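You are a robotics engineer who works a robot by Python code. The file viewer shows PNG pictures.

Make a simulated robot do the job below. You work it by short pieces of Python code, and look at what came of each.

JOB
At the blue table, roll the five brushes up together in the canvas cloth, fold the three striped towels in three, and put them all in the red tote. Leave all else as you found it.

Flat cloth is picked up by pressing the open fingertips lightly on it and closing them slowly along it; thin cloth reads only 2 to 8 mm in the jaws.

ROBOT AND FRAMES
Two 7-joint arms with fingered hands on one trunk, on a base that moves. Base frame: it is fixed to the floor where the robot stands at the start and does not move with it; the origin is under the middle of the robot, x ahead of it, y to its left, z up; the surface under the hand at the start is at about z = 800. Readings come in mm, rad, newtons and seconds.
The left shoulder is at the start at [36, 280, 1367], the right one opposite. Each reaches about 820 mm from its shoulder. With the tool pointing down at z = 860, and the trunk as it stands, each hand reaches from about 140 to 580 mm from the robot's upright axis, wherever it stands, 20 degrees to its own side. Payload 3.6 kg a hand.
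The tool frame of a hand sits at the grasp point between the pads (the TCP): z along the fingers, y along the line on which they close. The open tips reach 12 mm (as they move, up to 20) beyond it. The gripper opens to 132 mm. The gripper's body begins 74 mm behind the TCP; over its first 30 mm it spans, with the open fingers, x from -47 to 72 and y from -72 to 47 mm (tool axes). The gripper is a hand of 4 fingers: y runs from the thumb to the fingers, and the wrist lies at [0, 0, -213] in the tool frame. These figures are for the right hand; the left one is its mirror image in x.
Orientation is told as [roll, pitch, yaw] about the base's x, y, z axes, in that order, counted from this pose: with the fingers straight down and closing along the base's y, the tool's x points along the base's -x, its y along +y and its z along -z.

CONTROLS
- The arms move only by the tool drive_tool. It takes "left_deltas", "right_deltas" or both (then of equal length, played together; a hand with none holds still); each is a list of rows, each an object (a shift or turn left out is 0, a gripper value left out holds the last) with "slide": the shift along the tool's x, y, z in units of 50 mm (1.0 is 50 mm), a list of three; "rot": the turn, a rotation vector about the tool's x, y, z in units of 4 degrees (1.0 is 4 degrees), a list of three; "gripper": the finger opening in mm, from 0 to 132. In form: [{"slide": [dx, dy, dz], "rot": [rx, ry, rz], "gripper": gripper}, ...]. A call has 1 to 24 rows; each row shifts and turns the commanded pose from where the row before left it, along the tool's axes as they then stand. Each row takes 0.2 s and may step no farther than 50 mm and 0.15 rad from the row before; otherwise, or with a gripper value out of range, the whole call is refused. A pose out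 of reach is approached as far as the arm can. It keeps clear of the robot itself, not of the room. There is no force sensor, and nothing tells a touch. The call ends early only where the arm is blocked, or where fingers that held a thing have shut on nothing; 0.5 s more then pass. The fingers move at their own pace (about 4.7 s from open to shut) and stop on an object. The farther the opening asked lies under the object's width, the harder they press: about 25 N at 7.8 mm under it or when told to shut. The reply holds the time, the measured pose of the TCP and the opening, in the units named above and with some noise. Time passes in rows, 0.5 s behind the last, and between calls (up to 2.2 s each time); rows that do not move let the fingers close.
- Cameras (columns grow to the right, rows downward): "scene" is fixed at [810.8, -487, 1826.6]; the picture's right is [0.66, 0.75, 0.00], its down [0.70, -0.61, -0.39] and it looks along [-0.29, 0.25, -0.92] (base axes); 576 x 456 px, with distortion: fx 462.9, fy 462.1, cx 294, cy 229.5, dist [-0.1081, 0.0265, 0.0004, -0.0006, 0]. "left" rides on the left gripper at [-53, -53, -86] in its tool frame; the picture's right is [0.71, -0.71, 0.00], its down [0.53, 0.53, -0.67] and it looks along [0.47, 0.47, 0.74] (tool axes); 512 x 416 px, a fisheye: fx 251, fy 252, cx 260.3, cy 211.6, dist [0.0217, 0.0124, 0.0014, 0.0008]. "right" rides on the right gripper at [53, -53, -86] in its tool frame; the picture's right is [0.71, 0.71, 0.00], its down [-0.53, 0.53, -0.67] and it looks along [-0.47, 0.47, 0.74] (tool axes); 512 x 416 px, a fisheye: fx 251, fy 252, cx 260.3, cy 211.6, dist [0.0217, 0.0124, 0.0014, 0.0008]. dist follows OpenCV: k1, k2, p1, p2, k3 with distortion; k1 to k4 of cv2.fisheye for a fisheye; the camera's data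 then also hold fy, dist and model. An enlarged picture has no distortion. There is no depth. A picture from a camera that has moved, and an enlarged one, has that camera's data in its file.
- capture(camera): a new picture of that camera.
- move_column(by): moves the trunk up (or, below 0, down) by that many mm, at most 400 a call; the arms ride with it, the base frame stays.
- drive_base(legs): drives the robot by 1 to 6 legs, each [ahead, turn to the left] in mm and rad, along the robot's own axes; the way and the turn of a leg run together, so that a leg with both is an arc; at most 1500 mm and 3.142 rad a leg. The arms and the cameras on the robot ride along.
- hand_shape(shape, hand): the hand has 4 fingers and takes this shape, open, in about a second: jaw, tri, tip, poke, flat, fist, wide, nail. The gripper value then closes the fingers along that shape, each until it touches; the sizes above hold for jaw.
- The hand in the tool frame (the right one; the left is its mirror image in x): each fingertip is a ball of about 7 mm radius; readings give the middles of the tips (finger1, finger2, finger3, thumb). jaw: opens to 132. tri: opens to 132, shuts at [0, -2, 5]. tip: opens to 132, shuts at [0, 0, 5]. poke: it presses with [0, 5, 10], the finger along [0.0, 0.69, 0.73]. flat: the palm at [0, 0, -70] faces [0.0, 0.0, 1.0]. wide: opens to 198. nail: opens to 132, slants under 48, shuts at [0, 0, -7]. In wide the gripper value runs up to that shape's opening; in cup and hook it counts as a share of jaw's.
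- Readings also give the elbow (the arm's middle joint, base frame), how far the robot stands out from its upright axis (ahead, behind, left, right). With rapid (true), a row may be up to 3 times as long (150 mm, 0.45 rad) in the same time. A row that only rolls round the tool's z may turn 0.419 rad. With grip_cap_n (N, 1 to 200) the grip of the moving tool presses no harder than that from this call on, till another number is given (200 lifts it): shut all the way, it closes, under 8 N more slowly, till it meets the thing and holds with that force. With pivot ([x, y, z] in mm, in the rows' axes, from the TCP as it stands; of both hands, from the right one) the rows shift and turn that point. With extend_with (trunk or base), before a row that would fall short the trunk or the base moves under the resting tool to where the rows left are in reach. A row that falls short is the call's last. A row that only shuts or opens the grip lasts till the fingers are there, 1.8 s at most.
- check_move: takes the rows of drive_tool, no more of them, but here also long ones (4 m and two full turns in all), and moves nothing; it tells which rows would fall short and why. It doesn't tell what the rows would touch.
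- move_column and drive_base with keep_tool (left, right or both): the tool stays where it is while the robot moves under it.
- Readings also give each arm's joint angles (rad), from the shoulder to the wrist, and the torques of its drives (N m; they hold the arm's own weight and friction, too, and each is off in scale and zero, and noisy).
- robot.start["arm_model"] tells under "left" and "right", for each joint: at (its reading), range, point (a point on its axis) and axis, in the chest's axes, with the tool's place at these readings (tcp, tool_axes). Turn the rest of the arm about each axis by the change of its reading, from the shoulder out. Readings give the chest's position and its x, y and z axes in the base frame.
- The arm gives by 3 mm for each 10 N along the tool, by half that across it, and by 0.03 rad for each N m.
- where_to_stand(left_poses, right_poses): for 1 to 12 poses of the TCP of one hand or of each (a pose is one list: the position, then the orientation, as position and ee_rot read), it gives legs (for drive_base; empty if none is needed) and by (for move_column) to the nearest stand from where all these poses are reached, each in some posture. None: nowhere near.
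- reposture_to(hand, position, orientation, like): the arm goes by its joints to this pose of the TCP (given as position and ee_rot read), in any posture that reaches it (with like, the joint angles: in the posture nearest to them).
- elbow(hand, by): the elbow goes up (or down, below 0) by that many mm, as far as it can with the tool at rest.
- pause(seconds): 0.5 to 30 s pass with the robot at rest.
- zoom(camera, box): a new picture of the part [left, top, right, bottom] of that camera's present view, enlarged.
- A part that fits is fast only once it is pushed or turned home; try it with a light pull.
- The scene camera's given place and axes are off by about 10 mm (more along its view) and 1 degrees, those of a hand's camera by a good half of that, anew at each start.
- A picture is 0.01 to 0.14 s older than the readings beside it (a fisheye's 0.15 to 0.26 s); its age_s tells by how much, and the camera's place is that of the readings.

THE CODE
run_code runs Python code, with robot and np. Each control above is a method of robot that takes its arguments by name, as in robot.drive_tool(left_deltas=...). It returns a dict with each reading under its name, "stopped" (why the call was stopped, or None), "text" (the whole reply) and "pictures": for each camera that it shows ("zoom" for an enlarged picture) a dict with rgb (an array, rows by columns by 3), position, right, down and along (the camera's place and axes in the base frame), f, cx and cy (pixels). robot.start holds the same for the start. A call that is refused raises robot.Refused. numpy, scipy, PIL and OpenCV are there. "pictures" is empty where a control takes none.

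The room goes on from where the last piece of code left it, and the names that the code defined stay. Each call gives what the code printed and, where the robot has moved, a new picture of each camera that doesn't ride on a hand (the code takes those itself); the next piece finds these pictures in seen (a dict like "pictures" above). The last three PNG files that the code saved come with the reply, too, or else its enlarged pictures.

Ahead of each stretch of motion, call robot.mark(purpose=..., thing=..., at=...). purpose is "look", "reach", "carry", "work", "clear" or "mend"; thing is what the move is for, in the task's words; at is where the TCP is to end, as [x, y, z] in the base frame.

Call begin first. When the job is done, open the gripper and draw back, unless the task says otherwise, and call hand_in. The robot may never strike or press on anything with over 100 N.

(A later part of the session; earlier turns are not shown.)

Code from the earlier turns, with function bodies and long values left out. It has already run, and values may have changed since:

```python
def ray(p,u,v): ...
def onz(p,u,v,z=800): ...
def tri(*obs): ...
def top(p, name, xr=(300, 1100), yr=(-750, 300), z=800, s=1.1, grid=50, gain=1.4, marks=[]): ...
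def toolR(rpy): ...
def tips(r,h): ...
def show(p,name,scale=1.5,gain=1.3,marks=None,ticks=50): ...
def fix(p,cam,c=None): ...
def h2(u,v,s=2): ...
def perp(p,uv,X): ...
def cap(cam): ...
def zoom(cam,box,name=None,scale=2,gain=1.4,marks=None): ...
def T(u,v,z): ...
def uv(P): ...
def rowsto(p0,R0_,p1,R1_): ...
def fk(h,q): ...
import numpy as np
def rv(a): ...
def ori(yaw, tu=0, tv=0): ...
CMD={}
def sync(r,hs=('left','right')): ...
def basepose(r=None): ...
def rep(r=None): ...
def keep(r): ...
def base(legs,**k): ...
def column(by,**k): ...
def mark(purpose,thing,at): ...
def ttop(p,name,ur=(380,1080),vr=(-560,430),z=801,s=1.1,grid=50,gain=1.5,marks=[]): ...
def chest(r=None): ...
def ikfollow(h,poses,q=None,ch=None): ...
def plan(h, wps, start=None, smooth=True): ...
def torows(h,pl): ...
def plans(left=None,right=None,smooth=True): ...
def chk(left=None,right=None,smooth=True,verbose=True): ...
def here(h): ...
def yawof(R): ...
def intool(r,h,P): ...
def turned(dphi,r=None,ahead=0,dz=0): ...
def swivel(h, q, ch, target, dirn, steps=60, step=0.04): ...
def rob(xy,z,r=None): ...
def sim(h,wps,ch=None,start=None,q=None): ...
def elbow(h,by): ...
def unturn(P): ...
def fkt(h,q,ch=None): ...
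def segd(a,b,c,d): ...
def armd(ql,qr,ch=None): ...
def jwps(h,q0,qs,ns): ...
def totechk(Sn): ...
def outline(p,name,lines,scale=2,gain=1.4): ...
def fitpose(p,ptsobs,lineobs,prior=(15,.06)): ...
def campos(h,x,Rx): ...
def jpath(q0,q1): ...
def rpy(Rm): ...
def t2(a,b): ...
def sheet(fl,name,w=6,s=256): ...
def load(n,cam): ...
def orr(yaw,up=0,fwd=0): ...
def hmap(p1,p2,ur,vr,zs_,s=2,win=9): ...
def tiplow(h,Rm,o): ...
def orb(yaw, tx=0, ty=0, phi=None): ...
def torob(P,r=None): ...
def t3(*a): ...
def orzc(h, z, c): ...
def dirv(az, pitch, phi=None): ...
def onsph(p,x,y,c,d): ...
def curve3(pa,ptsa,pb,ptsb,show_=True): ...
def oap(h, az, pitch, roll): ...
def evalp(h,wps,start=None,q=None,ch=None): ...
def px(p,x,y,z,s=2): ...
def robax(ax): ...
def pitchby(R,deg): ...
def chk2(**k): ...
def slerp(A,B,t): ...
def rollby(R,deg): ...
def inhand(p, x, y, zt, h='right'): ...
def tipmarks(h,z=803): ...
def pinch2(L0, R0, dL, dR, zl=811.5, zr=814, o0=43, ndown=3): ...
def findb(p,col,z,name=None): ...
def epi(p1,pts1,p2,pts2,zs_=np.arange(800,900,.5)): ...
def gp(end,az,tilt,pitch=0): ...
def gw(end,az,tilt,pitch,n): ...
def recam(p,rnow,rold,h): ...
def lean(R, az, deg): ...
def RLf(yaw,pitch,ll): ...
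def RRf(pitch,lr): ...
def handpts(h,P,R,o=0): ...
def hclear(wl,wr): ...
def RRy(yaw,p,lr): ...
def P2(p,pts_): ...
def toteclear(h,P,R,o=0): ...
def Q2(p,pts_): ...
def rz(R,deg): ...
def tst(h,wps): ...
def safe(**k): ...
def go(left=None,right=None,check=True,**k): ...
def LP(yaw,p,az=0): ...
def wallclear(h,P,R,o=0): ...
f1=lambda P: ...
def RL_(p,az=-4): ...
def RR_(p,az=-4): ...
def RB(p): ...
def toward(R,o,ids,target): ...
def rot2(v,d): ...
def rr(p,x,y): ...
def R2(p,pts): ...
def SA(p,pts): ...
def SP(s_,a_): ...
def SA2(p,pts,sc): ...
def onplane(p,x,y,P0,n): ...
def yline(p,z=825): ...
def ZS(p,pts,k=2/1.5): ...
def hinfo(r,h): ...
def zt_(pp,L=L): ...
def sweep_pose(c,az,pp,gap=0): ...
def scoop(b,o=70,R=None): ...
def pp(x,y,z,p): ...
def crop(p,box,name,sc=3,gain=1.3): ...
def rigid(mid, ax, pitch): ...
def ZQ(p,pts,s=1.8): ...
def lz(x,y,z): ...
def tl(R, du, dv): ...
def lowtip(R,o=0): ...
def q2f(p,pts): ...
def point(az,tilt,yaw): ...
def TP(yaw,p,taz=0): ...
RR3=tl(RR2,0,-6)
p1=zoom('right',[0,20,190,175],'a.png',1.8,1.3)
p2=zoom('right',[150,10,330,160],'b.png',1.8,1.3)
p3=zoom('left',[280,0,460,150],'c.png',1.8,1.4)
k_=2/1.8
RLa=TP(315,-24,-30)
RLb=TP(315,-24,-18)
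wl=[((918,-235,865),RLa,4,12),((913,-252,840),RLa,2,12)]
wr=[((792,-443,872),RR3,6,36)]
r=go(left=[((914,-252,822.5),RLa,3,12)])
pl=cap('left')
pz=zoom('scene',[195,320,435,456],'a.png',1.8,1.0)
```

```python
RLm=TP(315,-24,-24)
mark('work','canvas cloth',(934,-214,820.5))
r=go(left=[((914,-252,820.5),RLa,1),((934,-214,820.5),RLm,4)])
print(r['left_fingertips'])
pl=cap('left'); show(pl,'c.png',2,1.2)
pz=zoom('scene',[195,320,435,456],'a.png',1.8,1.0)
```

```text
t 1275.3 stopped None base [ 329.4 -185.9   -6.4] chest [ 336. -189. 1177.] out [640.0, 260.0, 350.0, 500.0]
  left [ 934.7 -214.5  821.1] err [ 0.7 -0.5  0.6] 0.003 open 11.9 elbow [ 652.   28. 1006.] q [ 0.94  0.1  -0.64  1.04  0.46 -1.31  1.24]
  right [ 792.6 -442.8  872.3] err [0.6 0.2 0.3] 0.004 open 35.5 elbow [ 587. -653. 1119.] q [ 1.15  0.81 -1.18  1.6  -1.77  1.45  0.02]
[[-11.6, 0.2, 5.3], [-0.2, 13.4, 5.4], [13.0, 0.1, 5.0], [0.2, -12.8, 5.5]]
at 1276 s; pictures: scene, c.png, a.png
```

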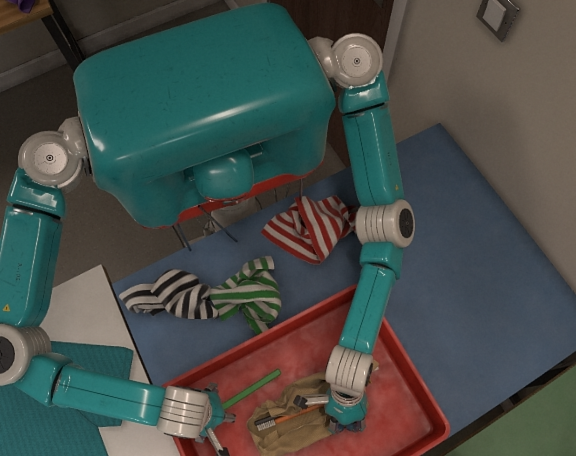

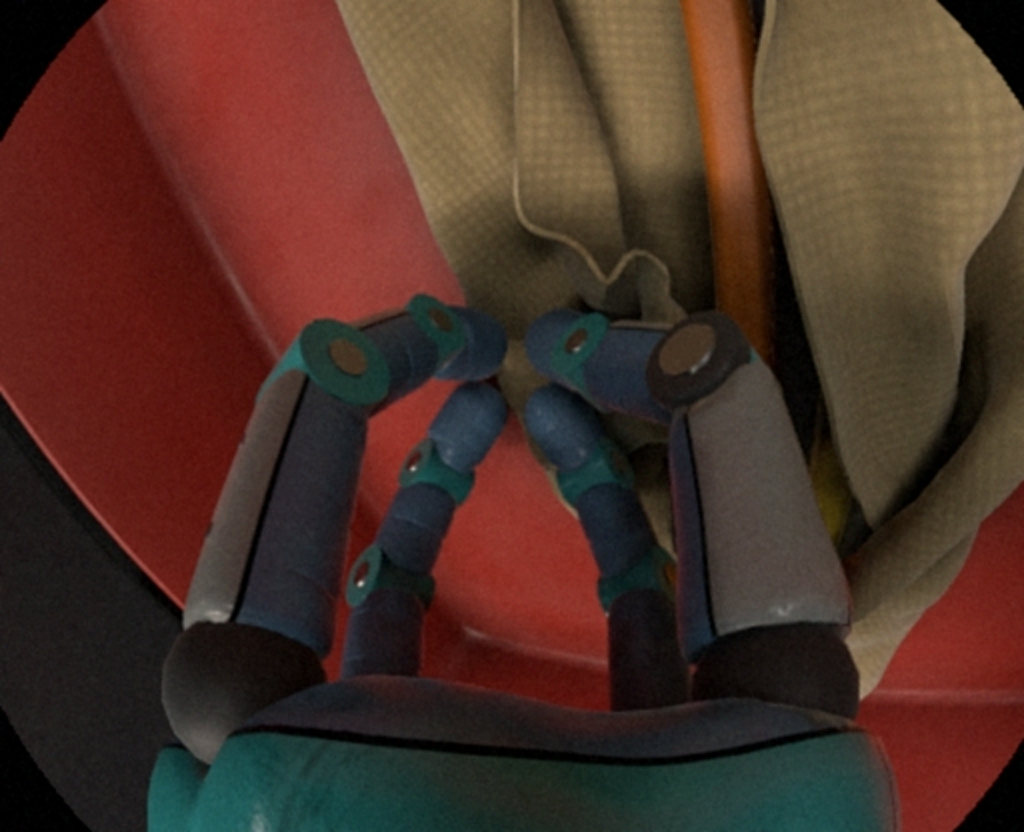

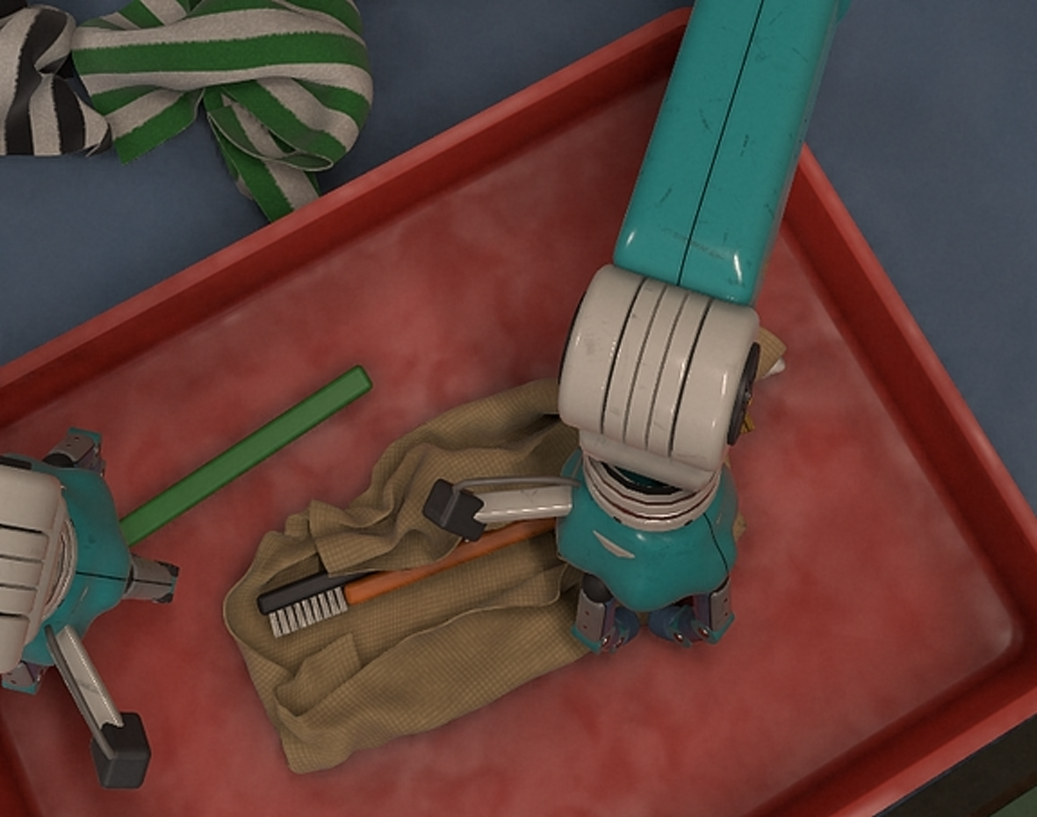

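```python
RLb=TP(315,-26,-20)
wl=[((962,-186,820.5),RLb,4)]
tst('left',wl)
mark('work','canvas cloth',(962,-186,820.5))
r=go(left=wl)
print(r['left_fingertips'])
pl=cap('left'); show(pl,'c.png',2,1.2)
pz=zoom('scene',[195,320,435,456],'a.png',1.8,1.0)
```

```text
left q [ 0.95  0.13 -0.61  0.98  0.45 -1.25  1.24] elbow vmax 37 zmin 1006 rob [ 301.  258. 1010.] err 0.0 ['every row is in reach']
t 1276.8 stopped None base [ 329.4 -185.9   -6.4] chest [ 335. -189. 1177.] out [660.0, 260.0, 350.0, 500.0]
  left [ 963.  -186.9  821.4] err [ 1.  -0.9  0.9] 0.005 open 11.9 elbow [ 657.   38. 1010.] q [ 0.95  0.13 -0.6   0.99  0.45 -1.25  1.24]
  right [ 792.4 -443.1  872.2] err [ 0.4 -0.1  0.2] 0.004 open 35.5 elbow [ 587. -653. 1119.] q [ 1.15  0.81 -1.18  1.6  -1.77  1.45  0.02]
[[-11.6, 0.2, 5.3], [-0.2, 13.4, 5.4], [12.7, -0.1, 5.7], [0.2, -12.8, 5.5]]
at 1277 s; pictures: scene, c.png, a.png
```

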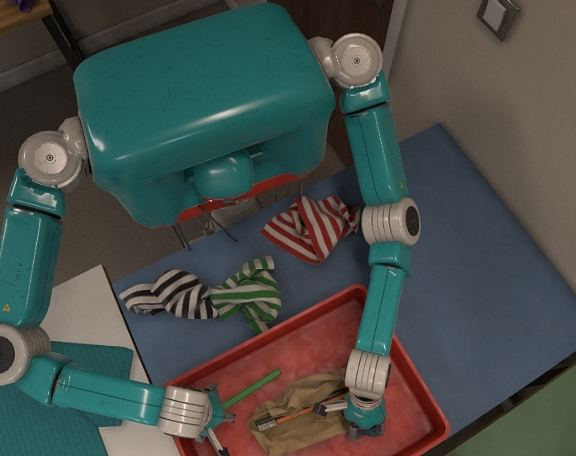

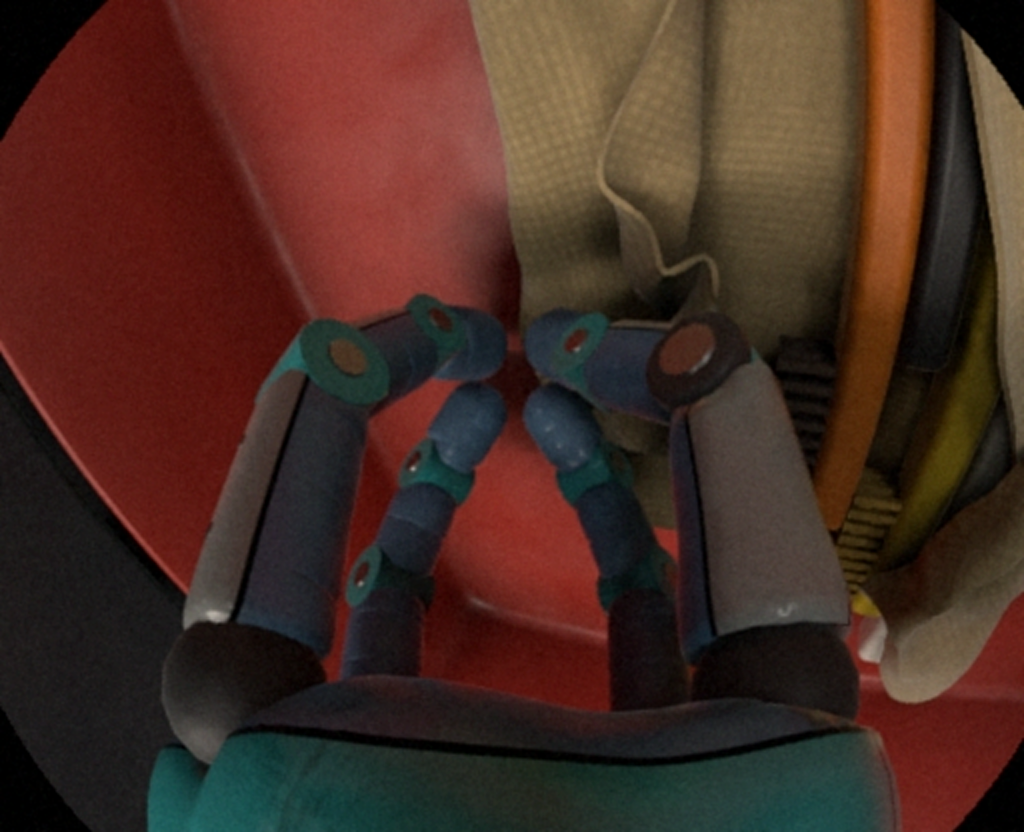

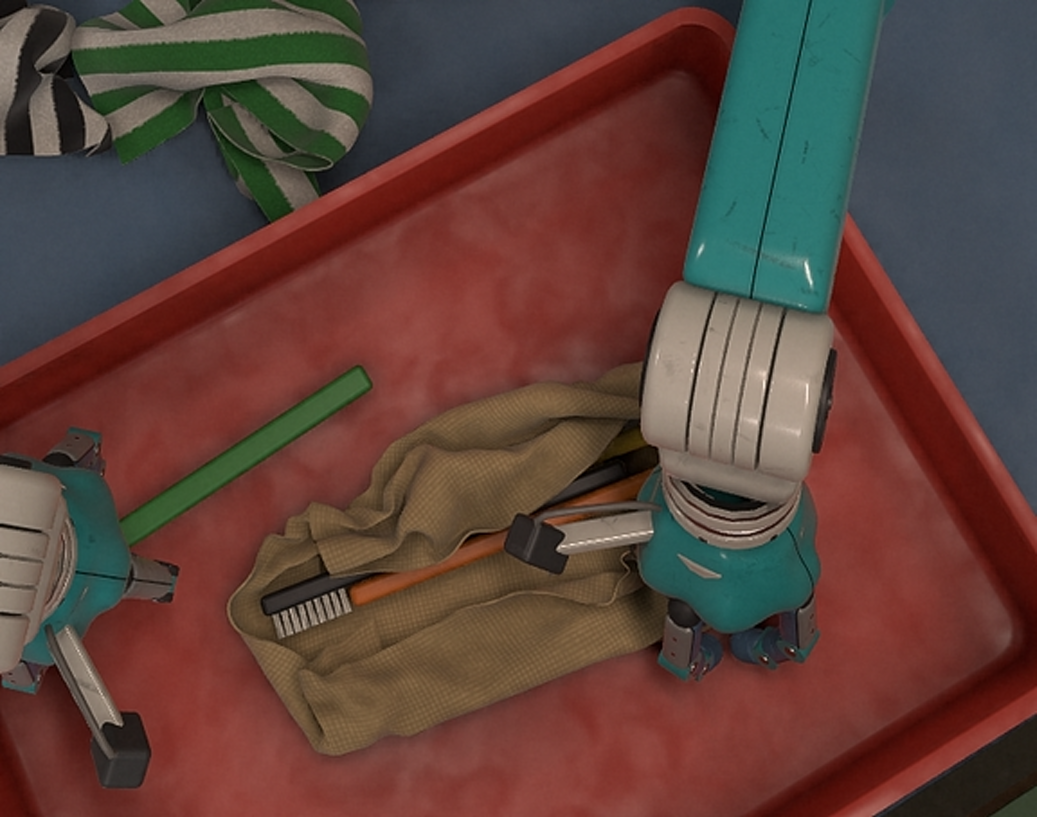

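```python
print(np.round(uv(CMD['left'][0]),1),np.round(uv(CMD['right'][0]),1))
RLh=TP(315,-22,-12)
wl=[((963,-184,845),RLb,2,20),((955,-135,885),RLh,3,38)]
tst('left',wl)
mark('clear','canvas cloth',(955,-135,885))
r=go(left=wl)
pl=cap('left'); show(pl,'b.png',2,1.2)
pr=cap('right'); show(pr,'c.png',2,1.1,marks=tipmarks('right',824))
pz=zoom('scene',[235,350,385,456],'a.png',1.8,1.2)
```

```text
[ 962.  -186.   820.5] [ 792. -443.  872.]
left q [ 0.96  0.24 -0.53  1.21  0.49 -1.54  1.35] elbow vmax 71 zmin 1013 rob [ 307.  293. 1019.] err 0.0 ['every row is in reach']
t 1278.3 stopped None base [ 329.4 -185.9   -6.4] chest [ 336. -189. 1177.] out [650.0, 260.0, 370.0, 500.0]
  left [ 955.7 -135.5  885.4] err [ 0.7 -0.5  0.4] 0.003 open 37.6 elbow [ 667.   70. 1019.] q [ 0.96  0.24 -0.52  1.22  0.48 -1.55  1.34]
  right [ 792.5 -443.1  872.2] err [ 0.5 -0.1  0.2] 0.004 open 35.5 elbow [ 587. -653. 1119.] q [ 1.15  0.81 -1.18  1.6  -1.77  1.45  0.02]
at 1278 s; pictures: scene, b.png, c.png, a.png
```

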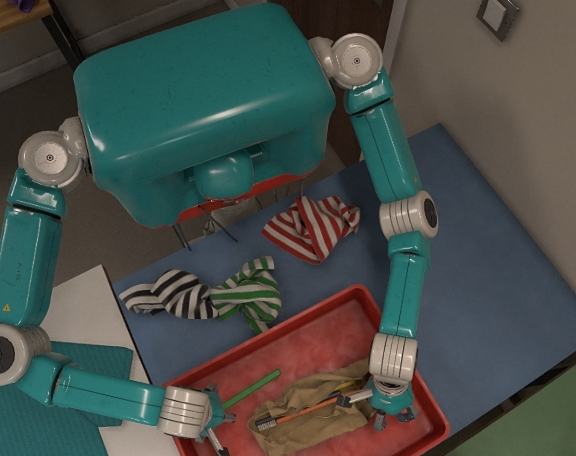

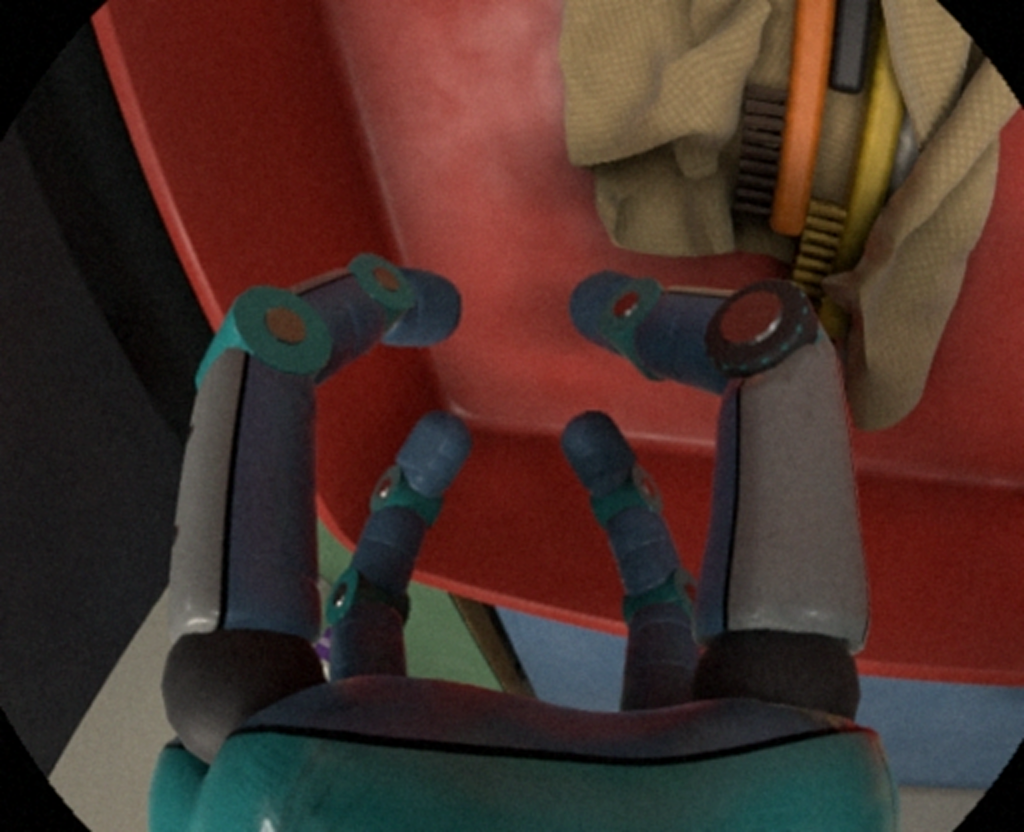

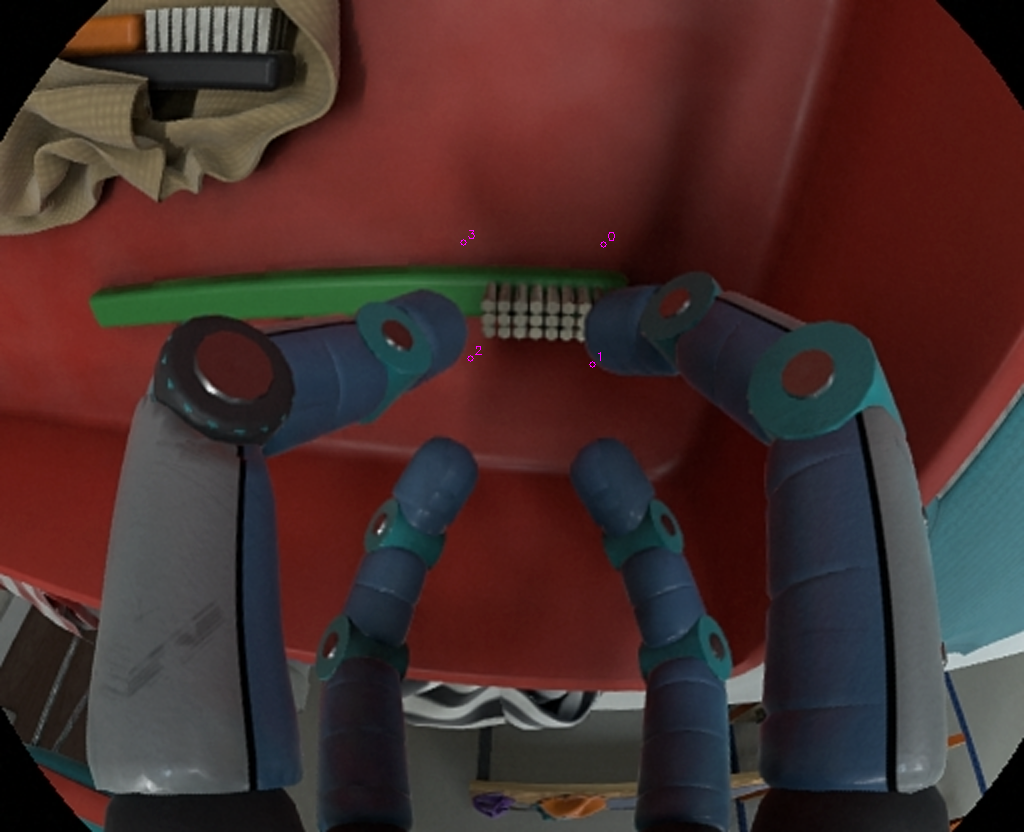

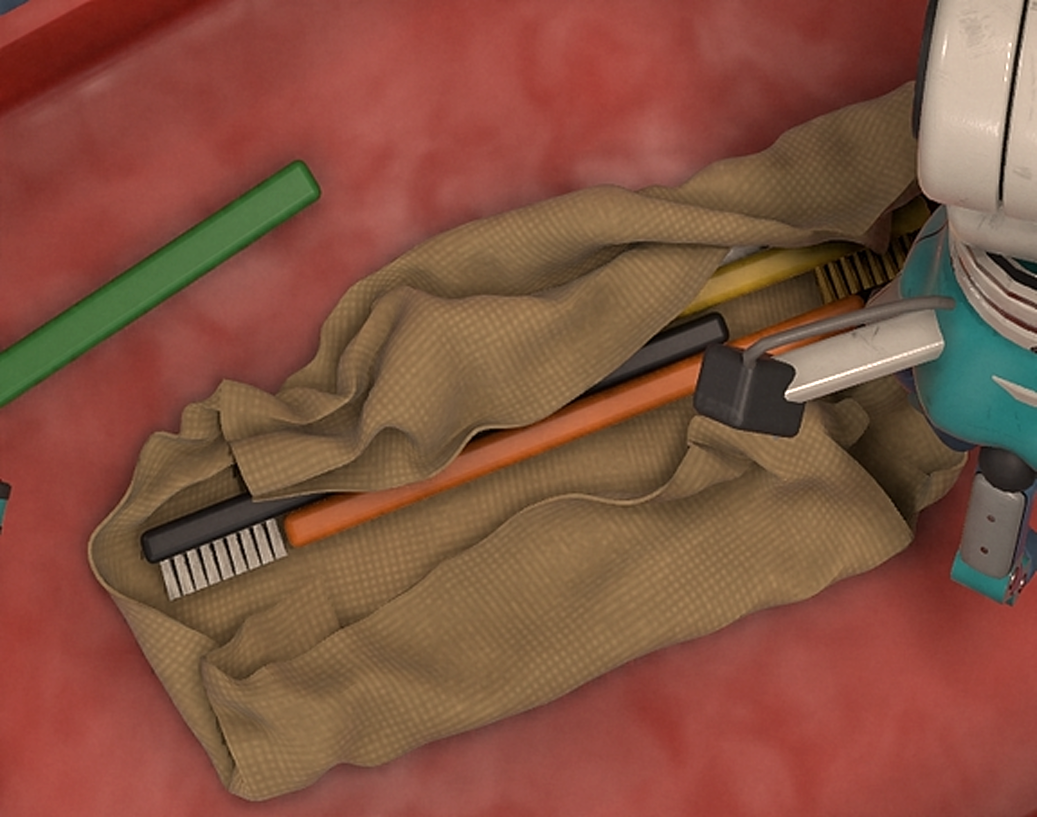

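```python
print('green',ZQ(pz,[(308,177,814),(0,375,814)]),Q2(pr,[(97,305,814),(483,322,829),(585,325,829),(400,290,814)]))
print('orange',ZQ(pz,[(290,528,821),(690,372,821),(860,302,821)]),'black',ZQ(pz,[(148,543,821),(720,322,821),(172,595,821),(286,552,821)]))
print('edge',ZQ(pz,[(325,592,812),(230,640,815),(210,665,825),(340,625,825),(440,565,825),(560,497,828),(660,495,825),(697,420,825),(835,400,820),(910,540,812),(245,798,808),(560,690,810)]))
print('left',Q2(pl,[(745,95,821),(735,210,821),(790,232,821),(770,10,826),(700,175,820),(570,160,815),(615,245,808),(730,252,808),(830,340,818),(880,428,815)]))
```

```text
green [(781, -285), (787, -396)] [(783, -284), (789, -431), (791, -458), (789, -405)]
orange [(869, -338), (889, -209), (897, -152)] black [(852, -377), (881, -193), (868, -378), (874, -342)]
edge [(890, -337), (888, -368), (891, -376), (900, -337), (900, -303), (901, -262), (915, -235), (902, -215), (918, -174), (963, -174), (928, -385), (947, -288)]
left [(908, -188), (912, -157), (896, -151), (900, -209), (921, -167), (960, -172), (951, -142), (914, -140), (881, -116), (857, -82)]
at 1278 s; pictures: none, as the robot has not moved
```

```python
RLw=tl(TP(315,-18,-8),0,-4)
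print(lowtip(RLw,12))
print([toteclear('left',(870,v_,836),RLw,12) for v_ in (-112,-118,-124)])
wl=[((885,-122,868),RLw,4,12),((871,-118,848),RLw,2,12)]
tst('left',wl)
mark('reach','white brush',(871,-118,836))
r=go(left=wl)
pl=cap('left'); show(pl,'b.png',2,1.2,marks=tipmarks('left',823))
```

```text
[[ -5.848  10.61   -6.873]
 [ 11.467   7.786  -1.375]
 [  8.908 -10.375  -2.645]
 [ -8.407  -7.552  -8.142]]
[1, 7, 13]
left q [ 0.76  0.26 -0.59  1.52  0.4  -1.76  1.52] elbow vmax 93 zmin 971 rob [268. 311. 971.] err 0.0 ['every row is in reach']
t 1280.0 stopped None base [ 329.4 -185.9   -6.4] chest [ 336. -189. 1177.] out [590.0, 260.0, 390.0, 500.0]
  left [ 872.  -119.4  848.8] err [ 1.  -1.4  0.8] 0.004 open 11.7 elbow [634.  94. 974.] q [ 0.78  0.26 -0.6   1.52  0.41 -1.76  1.53]
  right [ 792.6 -443.   872.2] err [ 0.6 -0.   0.2] 0.004 open 35.5 elbow [ 587. -653. 1119.] q [ 1.15  0.81 -1.18  1.6  -1.77  1.45  0.02]
at 1280 s; pictures: scene, b.png
```

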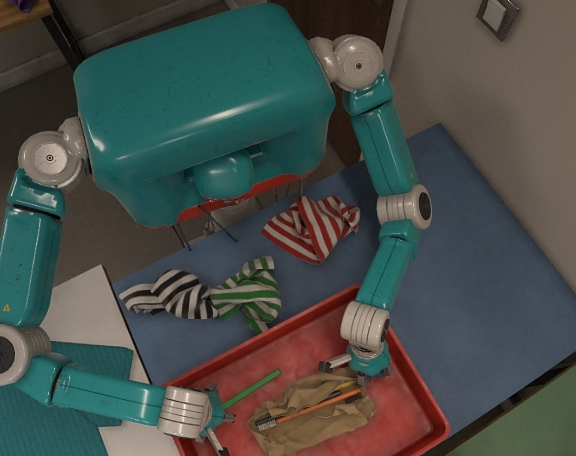

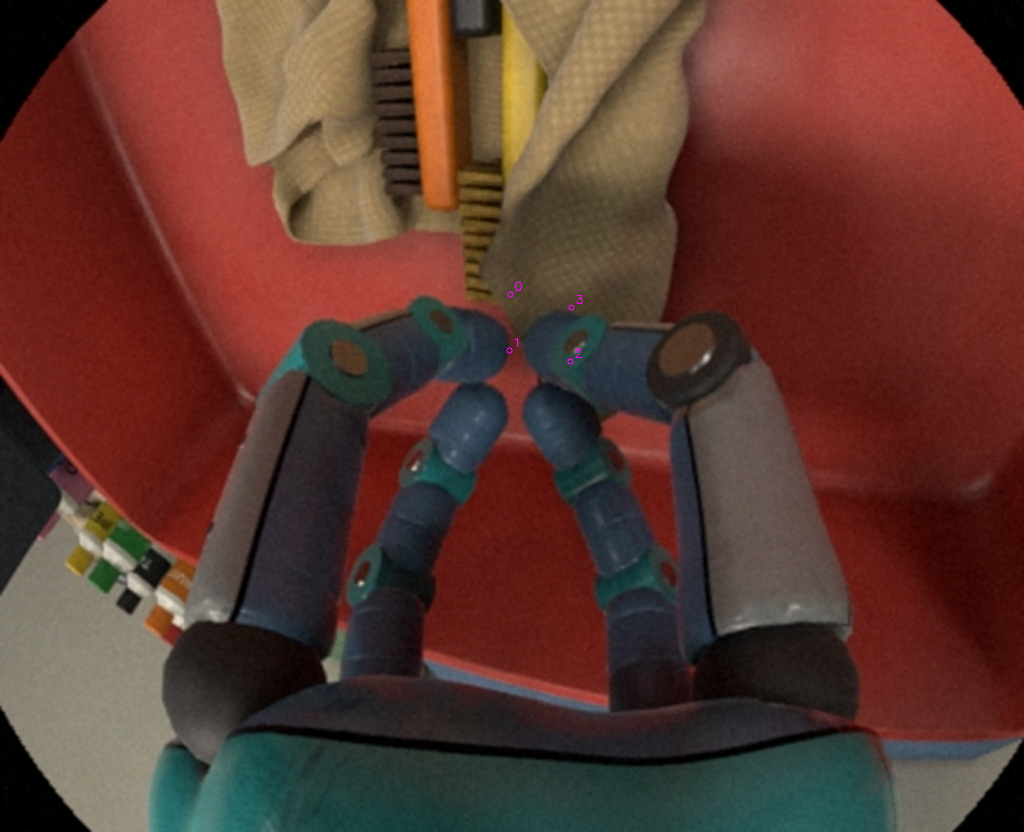

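```python
mark('work','white brush',(864,-150,836))
r=go(left=[((870,-119,837),RLw,2,12)])
print(r['left_fingertips'],r['left_joint torques'])
pl=cap('left'); show(pl,'b.png',2,1.2)
```

```text
t 1280.7 stopped None base [ 329.4 -185.9   -6.4] chest [ 336. -189. 1177.] out [590.0, 260.0, 390.0, 500.0]
  left [ 870.9 -120.   837.5] err [ 0.9 -1.   0.5] 0.003 open 12.1 elbow [629.  94. 970.] q [ 0.76  0.26 -0.61  1.51  0.4  -1.73  1.53]
  right [ 792.5 -443.1  872.2] err [ 0.5 -0.1  0.2] 0.004 open 35.5 elbow [ 587. -653. 1118.] q [ 1.15  0.81 -1.18  1.6  -1.77  1.45  0.02]
[[-12.1, -0.4, 4.6], [-0.5, 12.6, 5.1], [13.1, 0.0, 5.6], [-0.2, -11.3, 5.0]] [11.47, 0.99, 3.6, 3.7, -0.32, 0.05, 0.08]
at 1281 s; pictures: scene, b.png
```

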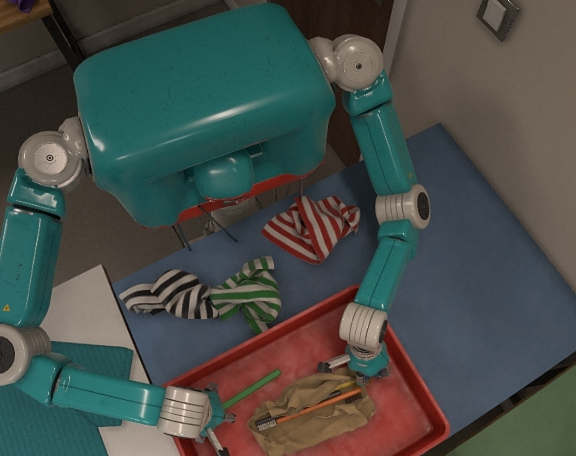

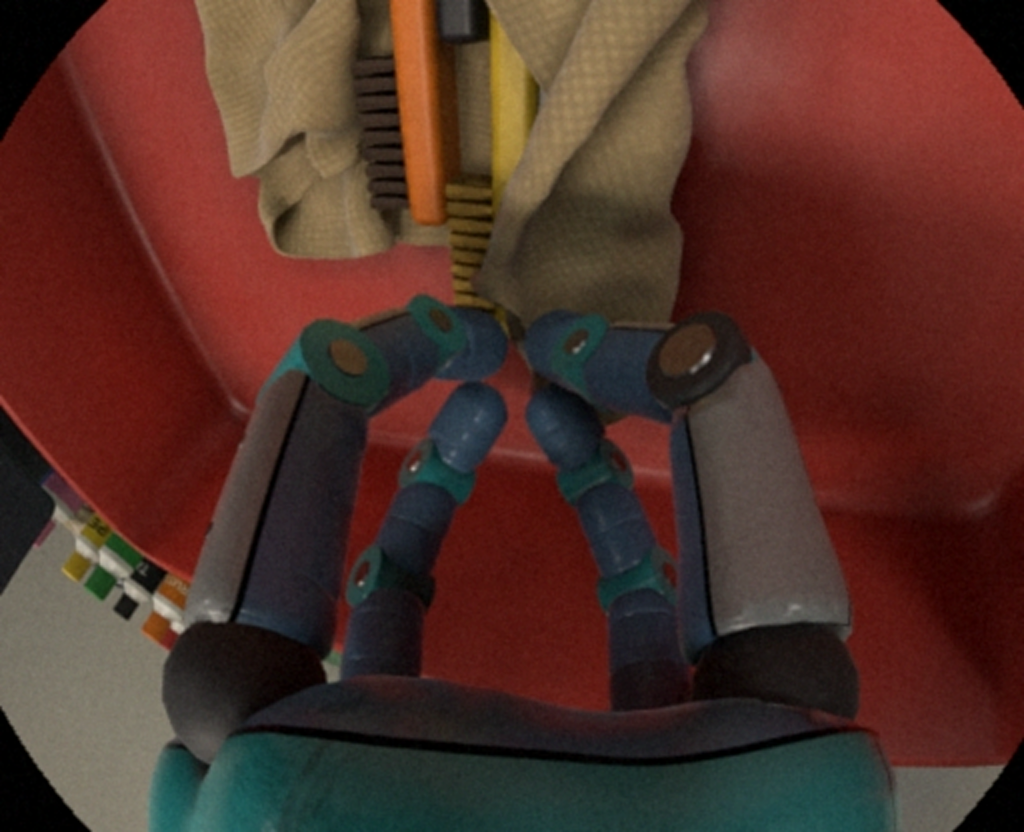

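```python
r=go(left=[((869,-122,835.5),RLw,1,12),((864,-152,836),RLw,4,12)])
print(r['left_fingertips'])
pl=cap('left'); show(pl,'b.png',2,1.2)
mark('reach','canvas cloth',(935,-170,880))
RLh=TP(315,-22,-14)
r=go(left=[((866,-152,858),RLw,2,20),((935,-178,880),RLh,4,38)])
pl=cap('left'); show(pl,'c.png',2,1.2,marks=tipmarks('left',815))
pz=zoom('scene',[235,350,385,456],'a.png',1.8,1.2)
```

```text
t 1282.2 stopped None base [ 329.4 -185.9   -6.4] chest [ 336. -189. 1177.] out [590.0, 260.0, 360.0, 500.0]
  left [ 864.6 -153.2  836.4] err [ 0.6 -1.2  0.4] 0.004 open 12.1 elbow [631.  68. 972.] q [ 0.79  0.18 -0.64  1.45  0.37 -1.73  1.57]
  right [ 792.5 -443.   872.2] err [0.5 0.  0.2] 0.004 open 35.5 elbow [ 587. -653. 1119.] q [ 1.15  0.81 -1.18  1.6  -1.77  1.45  0.02]
[[-12.1, -0.4, 4.6], [-0.5, 12.6, 5.1], [13.1, 0.0, 5.6], [-0.2, -11.3, 5.0]]
t 1283.9 stopped None base [ 329.3 -185.9   -6.4] chest [ 336. -189. 1177.] out [640.0, 260.0, 350.0, 500.0]
  left [ 935.7 -179.5  880.9] err [ 0.7 -1.5  0.9] 0.005 open 38.9 elbow [ 663.   44. 1016.] q [ 0.97  0.16 -0.56  1.21  0.44 -1.56  1.39]
  right [ 792.4 -443.   872.2] err [0.4 0.  0.2] 0.004 open 35.5 elbow [ 586. -653. 1119.] q [ 1.15  0.81 -1.18  1.6  -1.77  1.45  0.02]
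at 1284 s; pictures: scene, b.png, c.png, a.png
```

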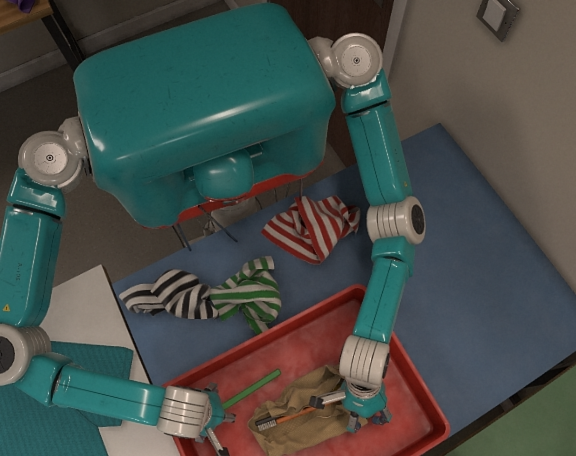

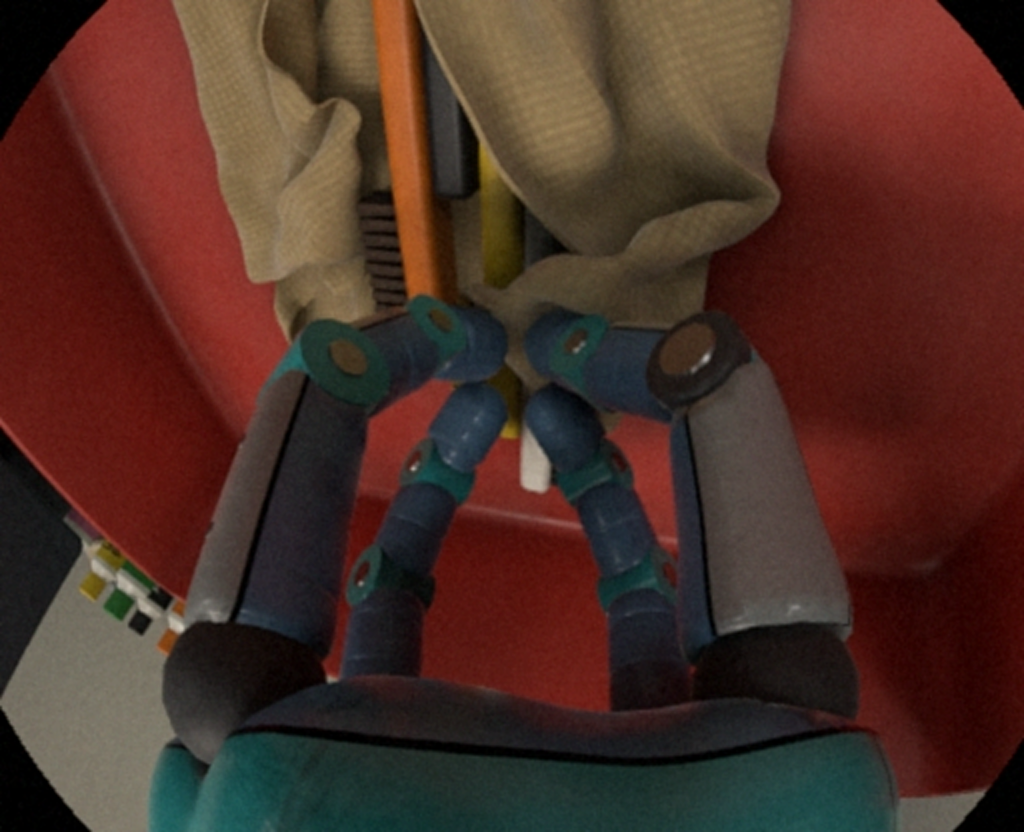

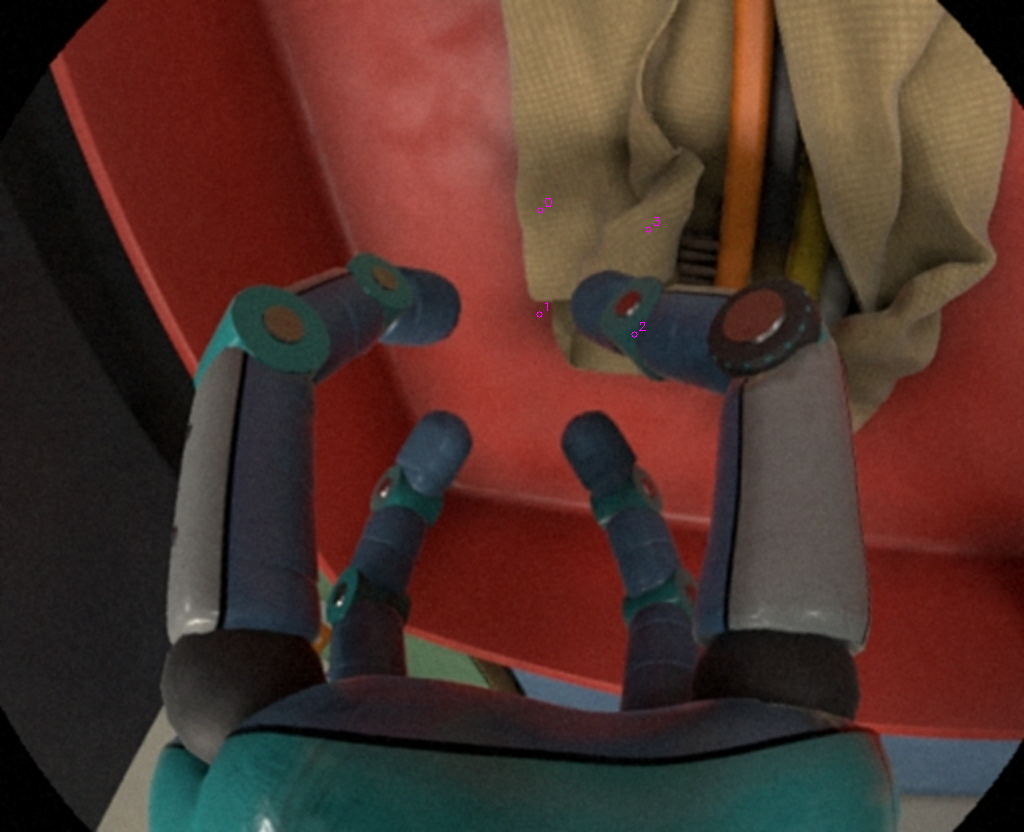

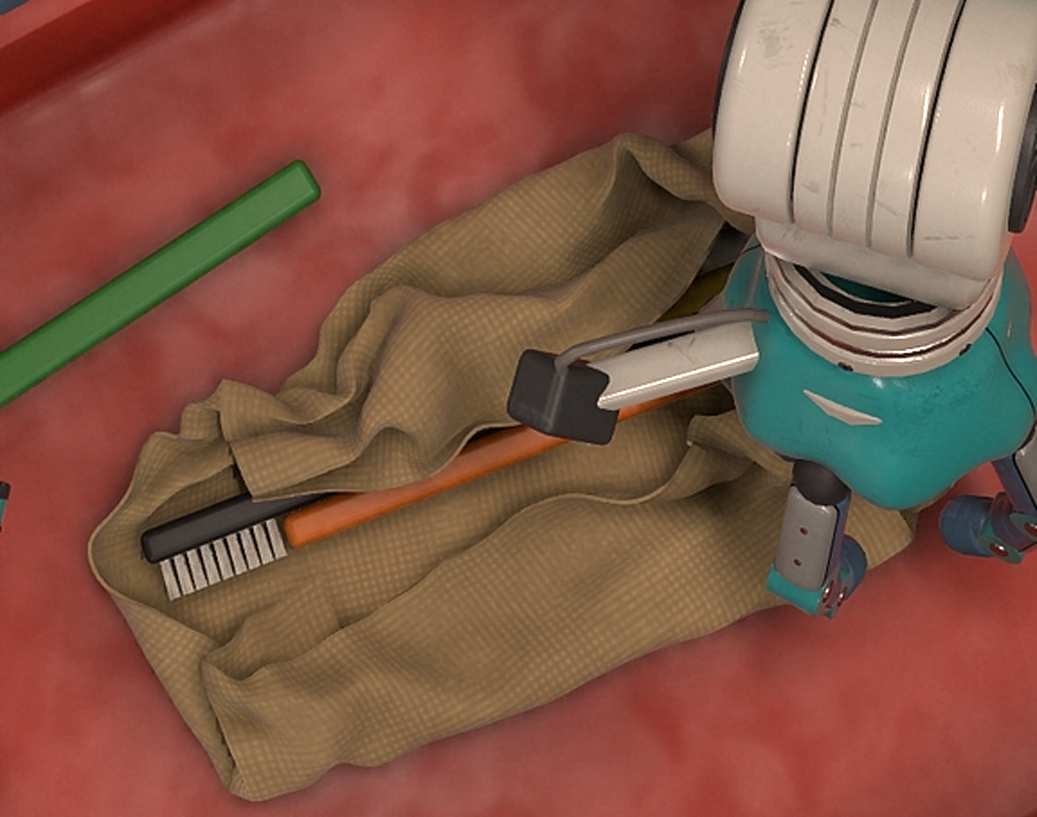

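```python
print(ZQ(pz,[(150,435,812),(190,405,812),(222,382,818),(253,497,822),(90,545,820),(130,490,812),(280,390,810),(320,345,810)]))
RRp=TP(135,-4,-6)
wr=[((824,-368,858),RRp,5,36)]
tst('right',wr+[((824,-366,819),RRp,3)])
mark('reach','canvas cloth',(824,-366,819))
r=go(right=wr)
pr=cap('right'); show(pr,'c.png',2,1.1,marks=tipmarks('right',808))
```

```text
[(825, -364), (823, -349), (822, -337), (856, -344), (844, -393), (836, -376), (832, -322), (827, -305)]
right q [ 1.16  0.52 -1.26  1.35 -1.94  1.38  0.26] elbow vmax -575 zmin 1086 rob [ 331. -355. 1086.] err 0.0 ['every row is in reach']
t 1285.4 stopped None base [ 329.4 -185.9   -6.4] chest [ 336. -189. 1177.] out [640.0, 260.0, 350.0, 420.0]
  left [ 935.6 -179.4  880.8] err [ 0.6 -1.4  0.8] 0.005 open 38.9 elbow [ 663.   44. 1016.] q [ 0.96  0.16 -0.56  1.21  0.44 -1.56  1.39]
  right [ 824.8 -368.6  858.3] err [ 0.8 -0.6  0.3] 0.004 open 35.5 elbow [ 622. -584. 1106.] q [ 1.22  0.56 -1.23  1.42 -1.89  1.45  0.29]
at 1285 s; pictures: scene, c.png
```

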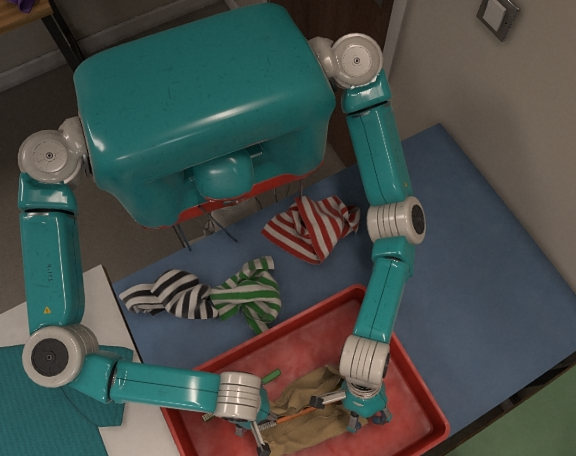

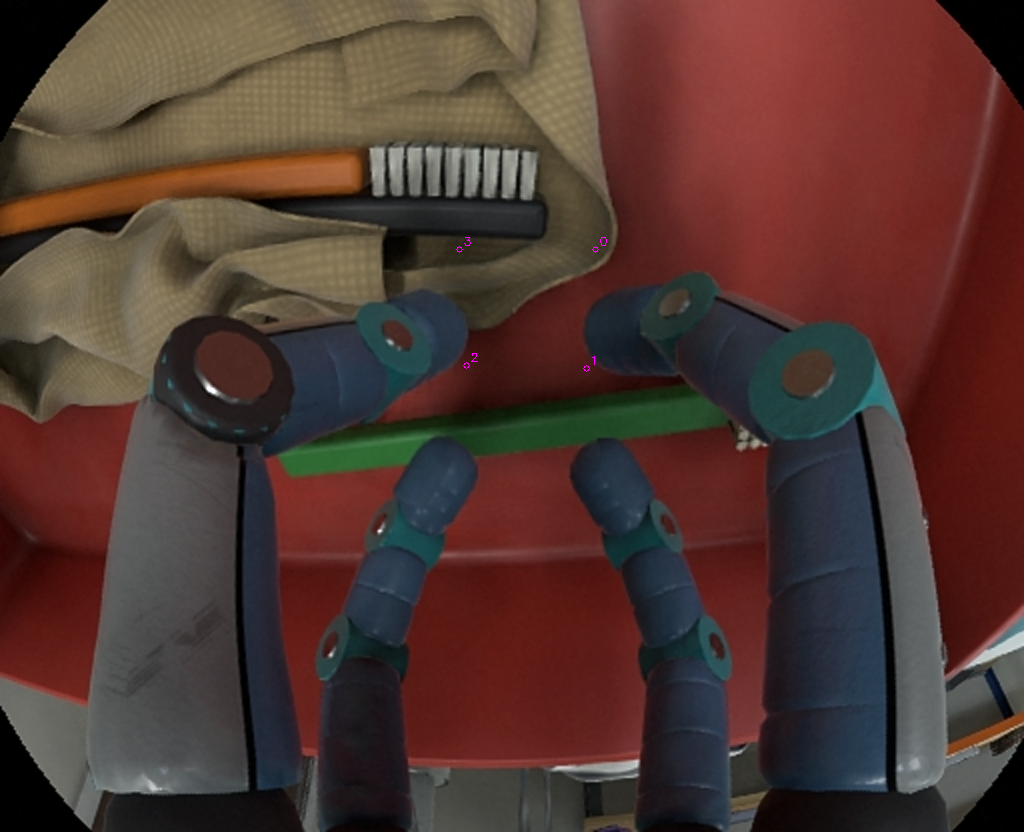

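```python
r=go(right=[((822,-361,835),RRp,2,36),((822,-361,819.5),RRp,2,36)])
pr=cap('right'); show(pr,'b.png',2,1.1)
r=go(right=[(None,None,1,0)],grip_cap_n=14)
print(r['right_fingertips'])
pr=cap('right'); show(pr,'c.png',2,1.1)
```

```text
t 1286.5 stopped None base [ 329.4 -185.9   -6.4] chest [ 335. -189. 1177.] out [640.0, 260.0, 350.0, 410.0]
  left [ 935.3 -179.2  881. ] err [ 0.3 -1.2  1. ] 0.005 open 38.9 elbow [ 663.   44. 1016.] q [ 0.96  0.16 -0.56  1.21  0.44 -1.56  1.39]
  right [ 822.4 -361.3  821.5] err [ 0.4 -0.3  2. ] 0.004 open 35.6 elbow [ 619. -573. 1087.] q [ 1.17  0.52 -1.26  1.37 -1.94  1.39  0.28]
t 1289.0 stopped None base [ 329.4 -185.9   -6.4] chest [ 335. -189. 1176.] out [640.0, 260.0, 350.0, 420.0]
  left [ 935.1 -179.2  881.1] err [ 0.1 -1.2  1.1] 0.005 open 38.9 elbow [ 663.   44. 1016.] q [ 0.96  0.16 -0.56  1.21  0.44 -1.56  1.39]
  right [ 823.6 -361.4  824.1] err [ 1.6 -0.4  4.6] 0.005 open 0.0 elbow [ 620. -574. 1088.] q [ 1.17  0.52 -1.26  1.37 -1.94  1.39  0.28]
[[5.6, 0.1, 9.6], [0.2, 6.7, 8.3], [-8.2, -0.2, 8.7], [0.4, -8.0, 4.0]]
at 1289 s; pictures: scene, b.png, c.png
```

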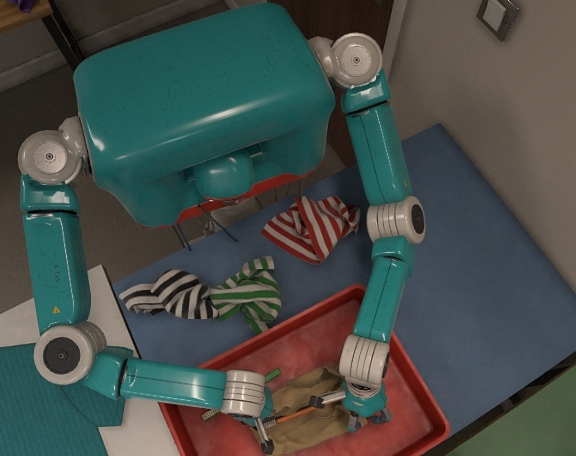

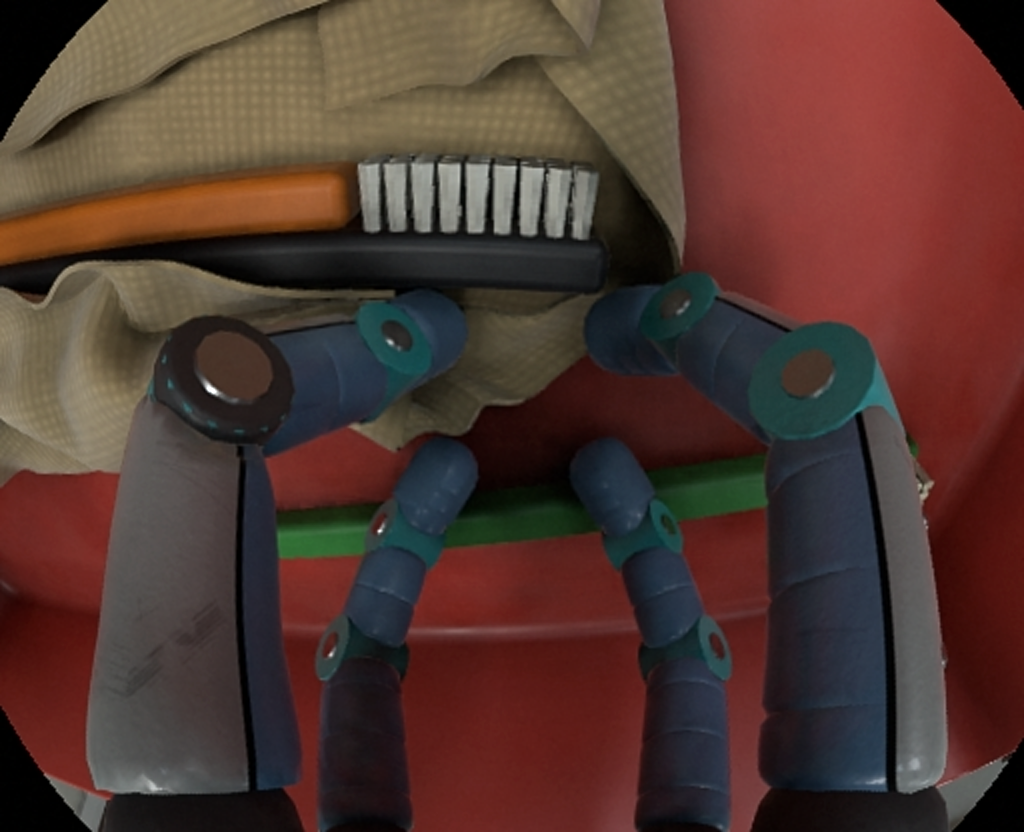

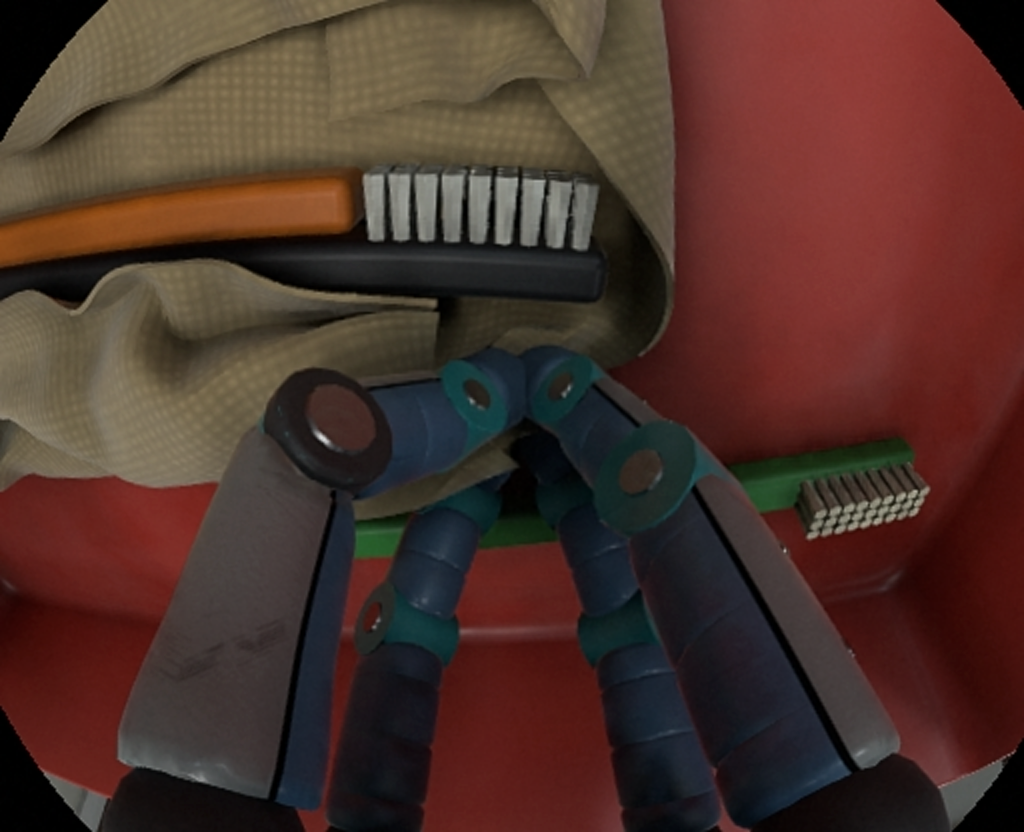

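```python
wr=[((823,-362,828),RRp,1),((832,-420,829),RRp,6)]
tst('right',wr)
mark('work','canvas cloth',(832,-420,829))
r=go(right=wr)
pr=cap('right'); show(pr,'c.png',2,1.1)
pl=cap('left'); show(pl,'b.png',2,1.2)
pz=zoom('scene',[195,320,435,456],'a.png',1.8,1.0)
```

```text
right q [ 1.15  0.64 -1.24  1.38 -1.9   1.37  0.16] elbow vmax -575 zmin 1090 rob [ 322. -390. 1095.] err 0.0 ['every row is in reach']
t 1292.2 stopped None base [ 329.4 -185.9   -6.4] chest [ 336. -190. 1177.] out [640.0, 260.0, 350.0, 460.0]
  left [ 935.5 -179.4  880.9] err [ 0.5 -1.4  0.9] 0.005 open 38.9 elbow [ 663.   44. 1016.] q [ 0.96  0.16 -0.56  1.21  0.44 -1.56  1.39]
  right [ 832.8 -420.1  828.9] err [ 0.8 -0.1 -0.1] 0.003 open 0.0 elbow [ 606. -611. 1097.] q [ 1.15  0.64 -1.24  1.38 -1.9   1.37  0.17]
at 1292 s; pictures: scene, c.png, b.png, a.png
```

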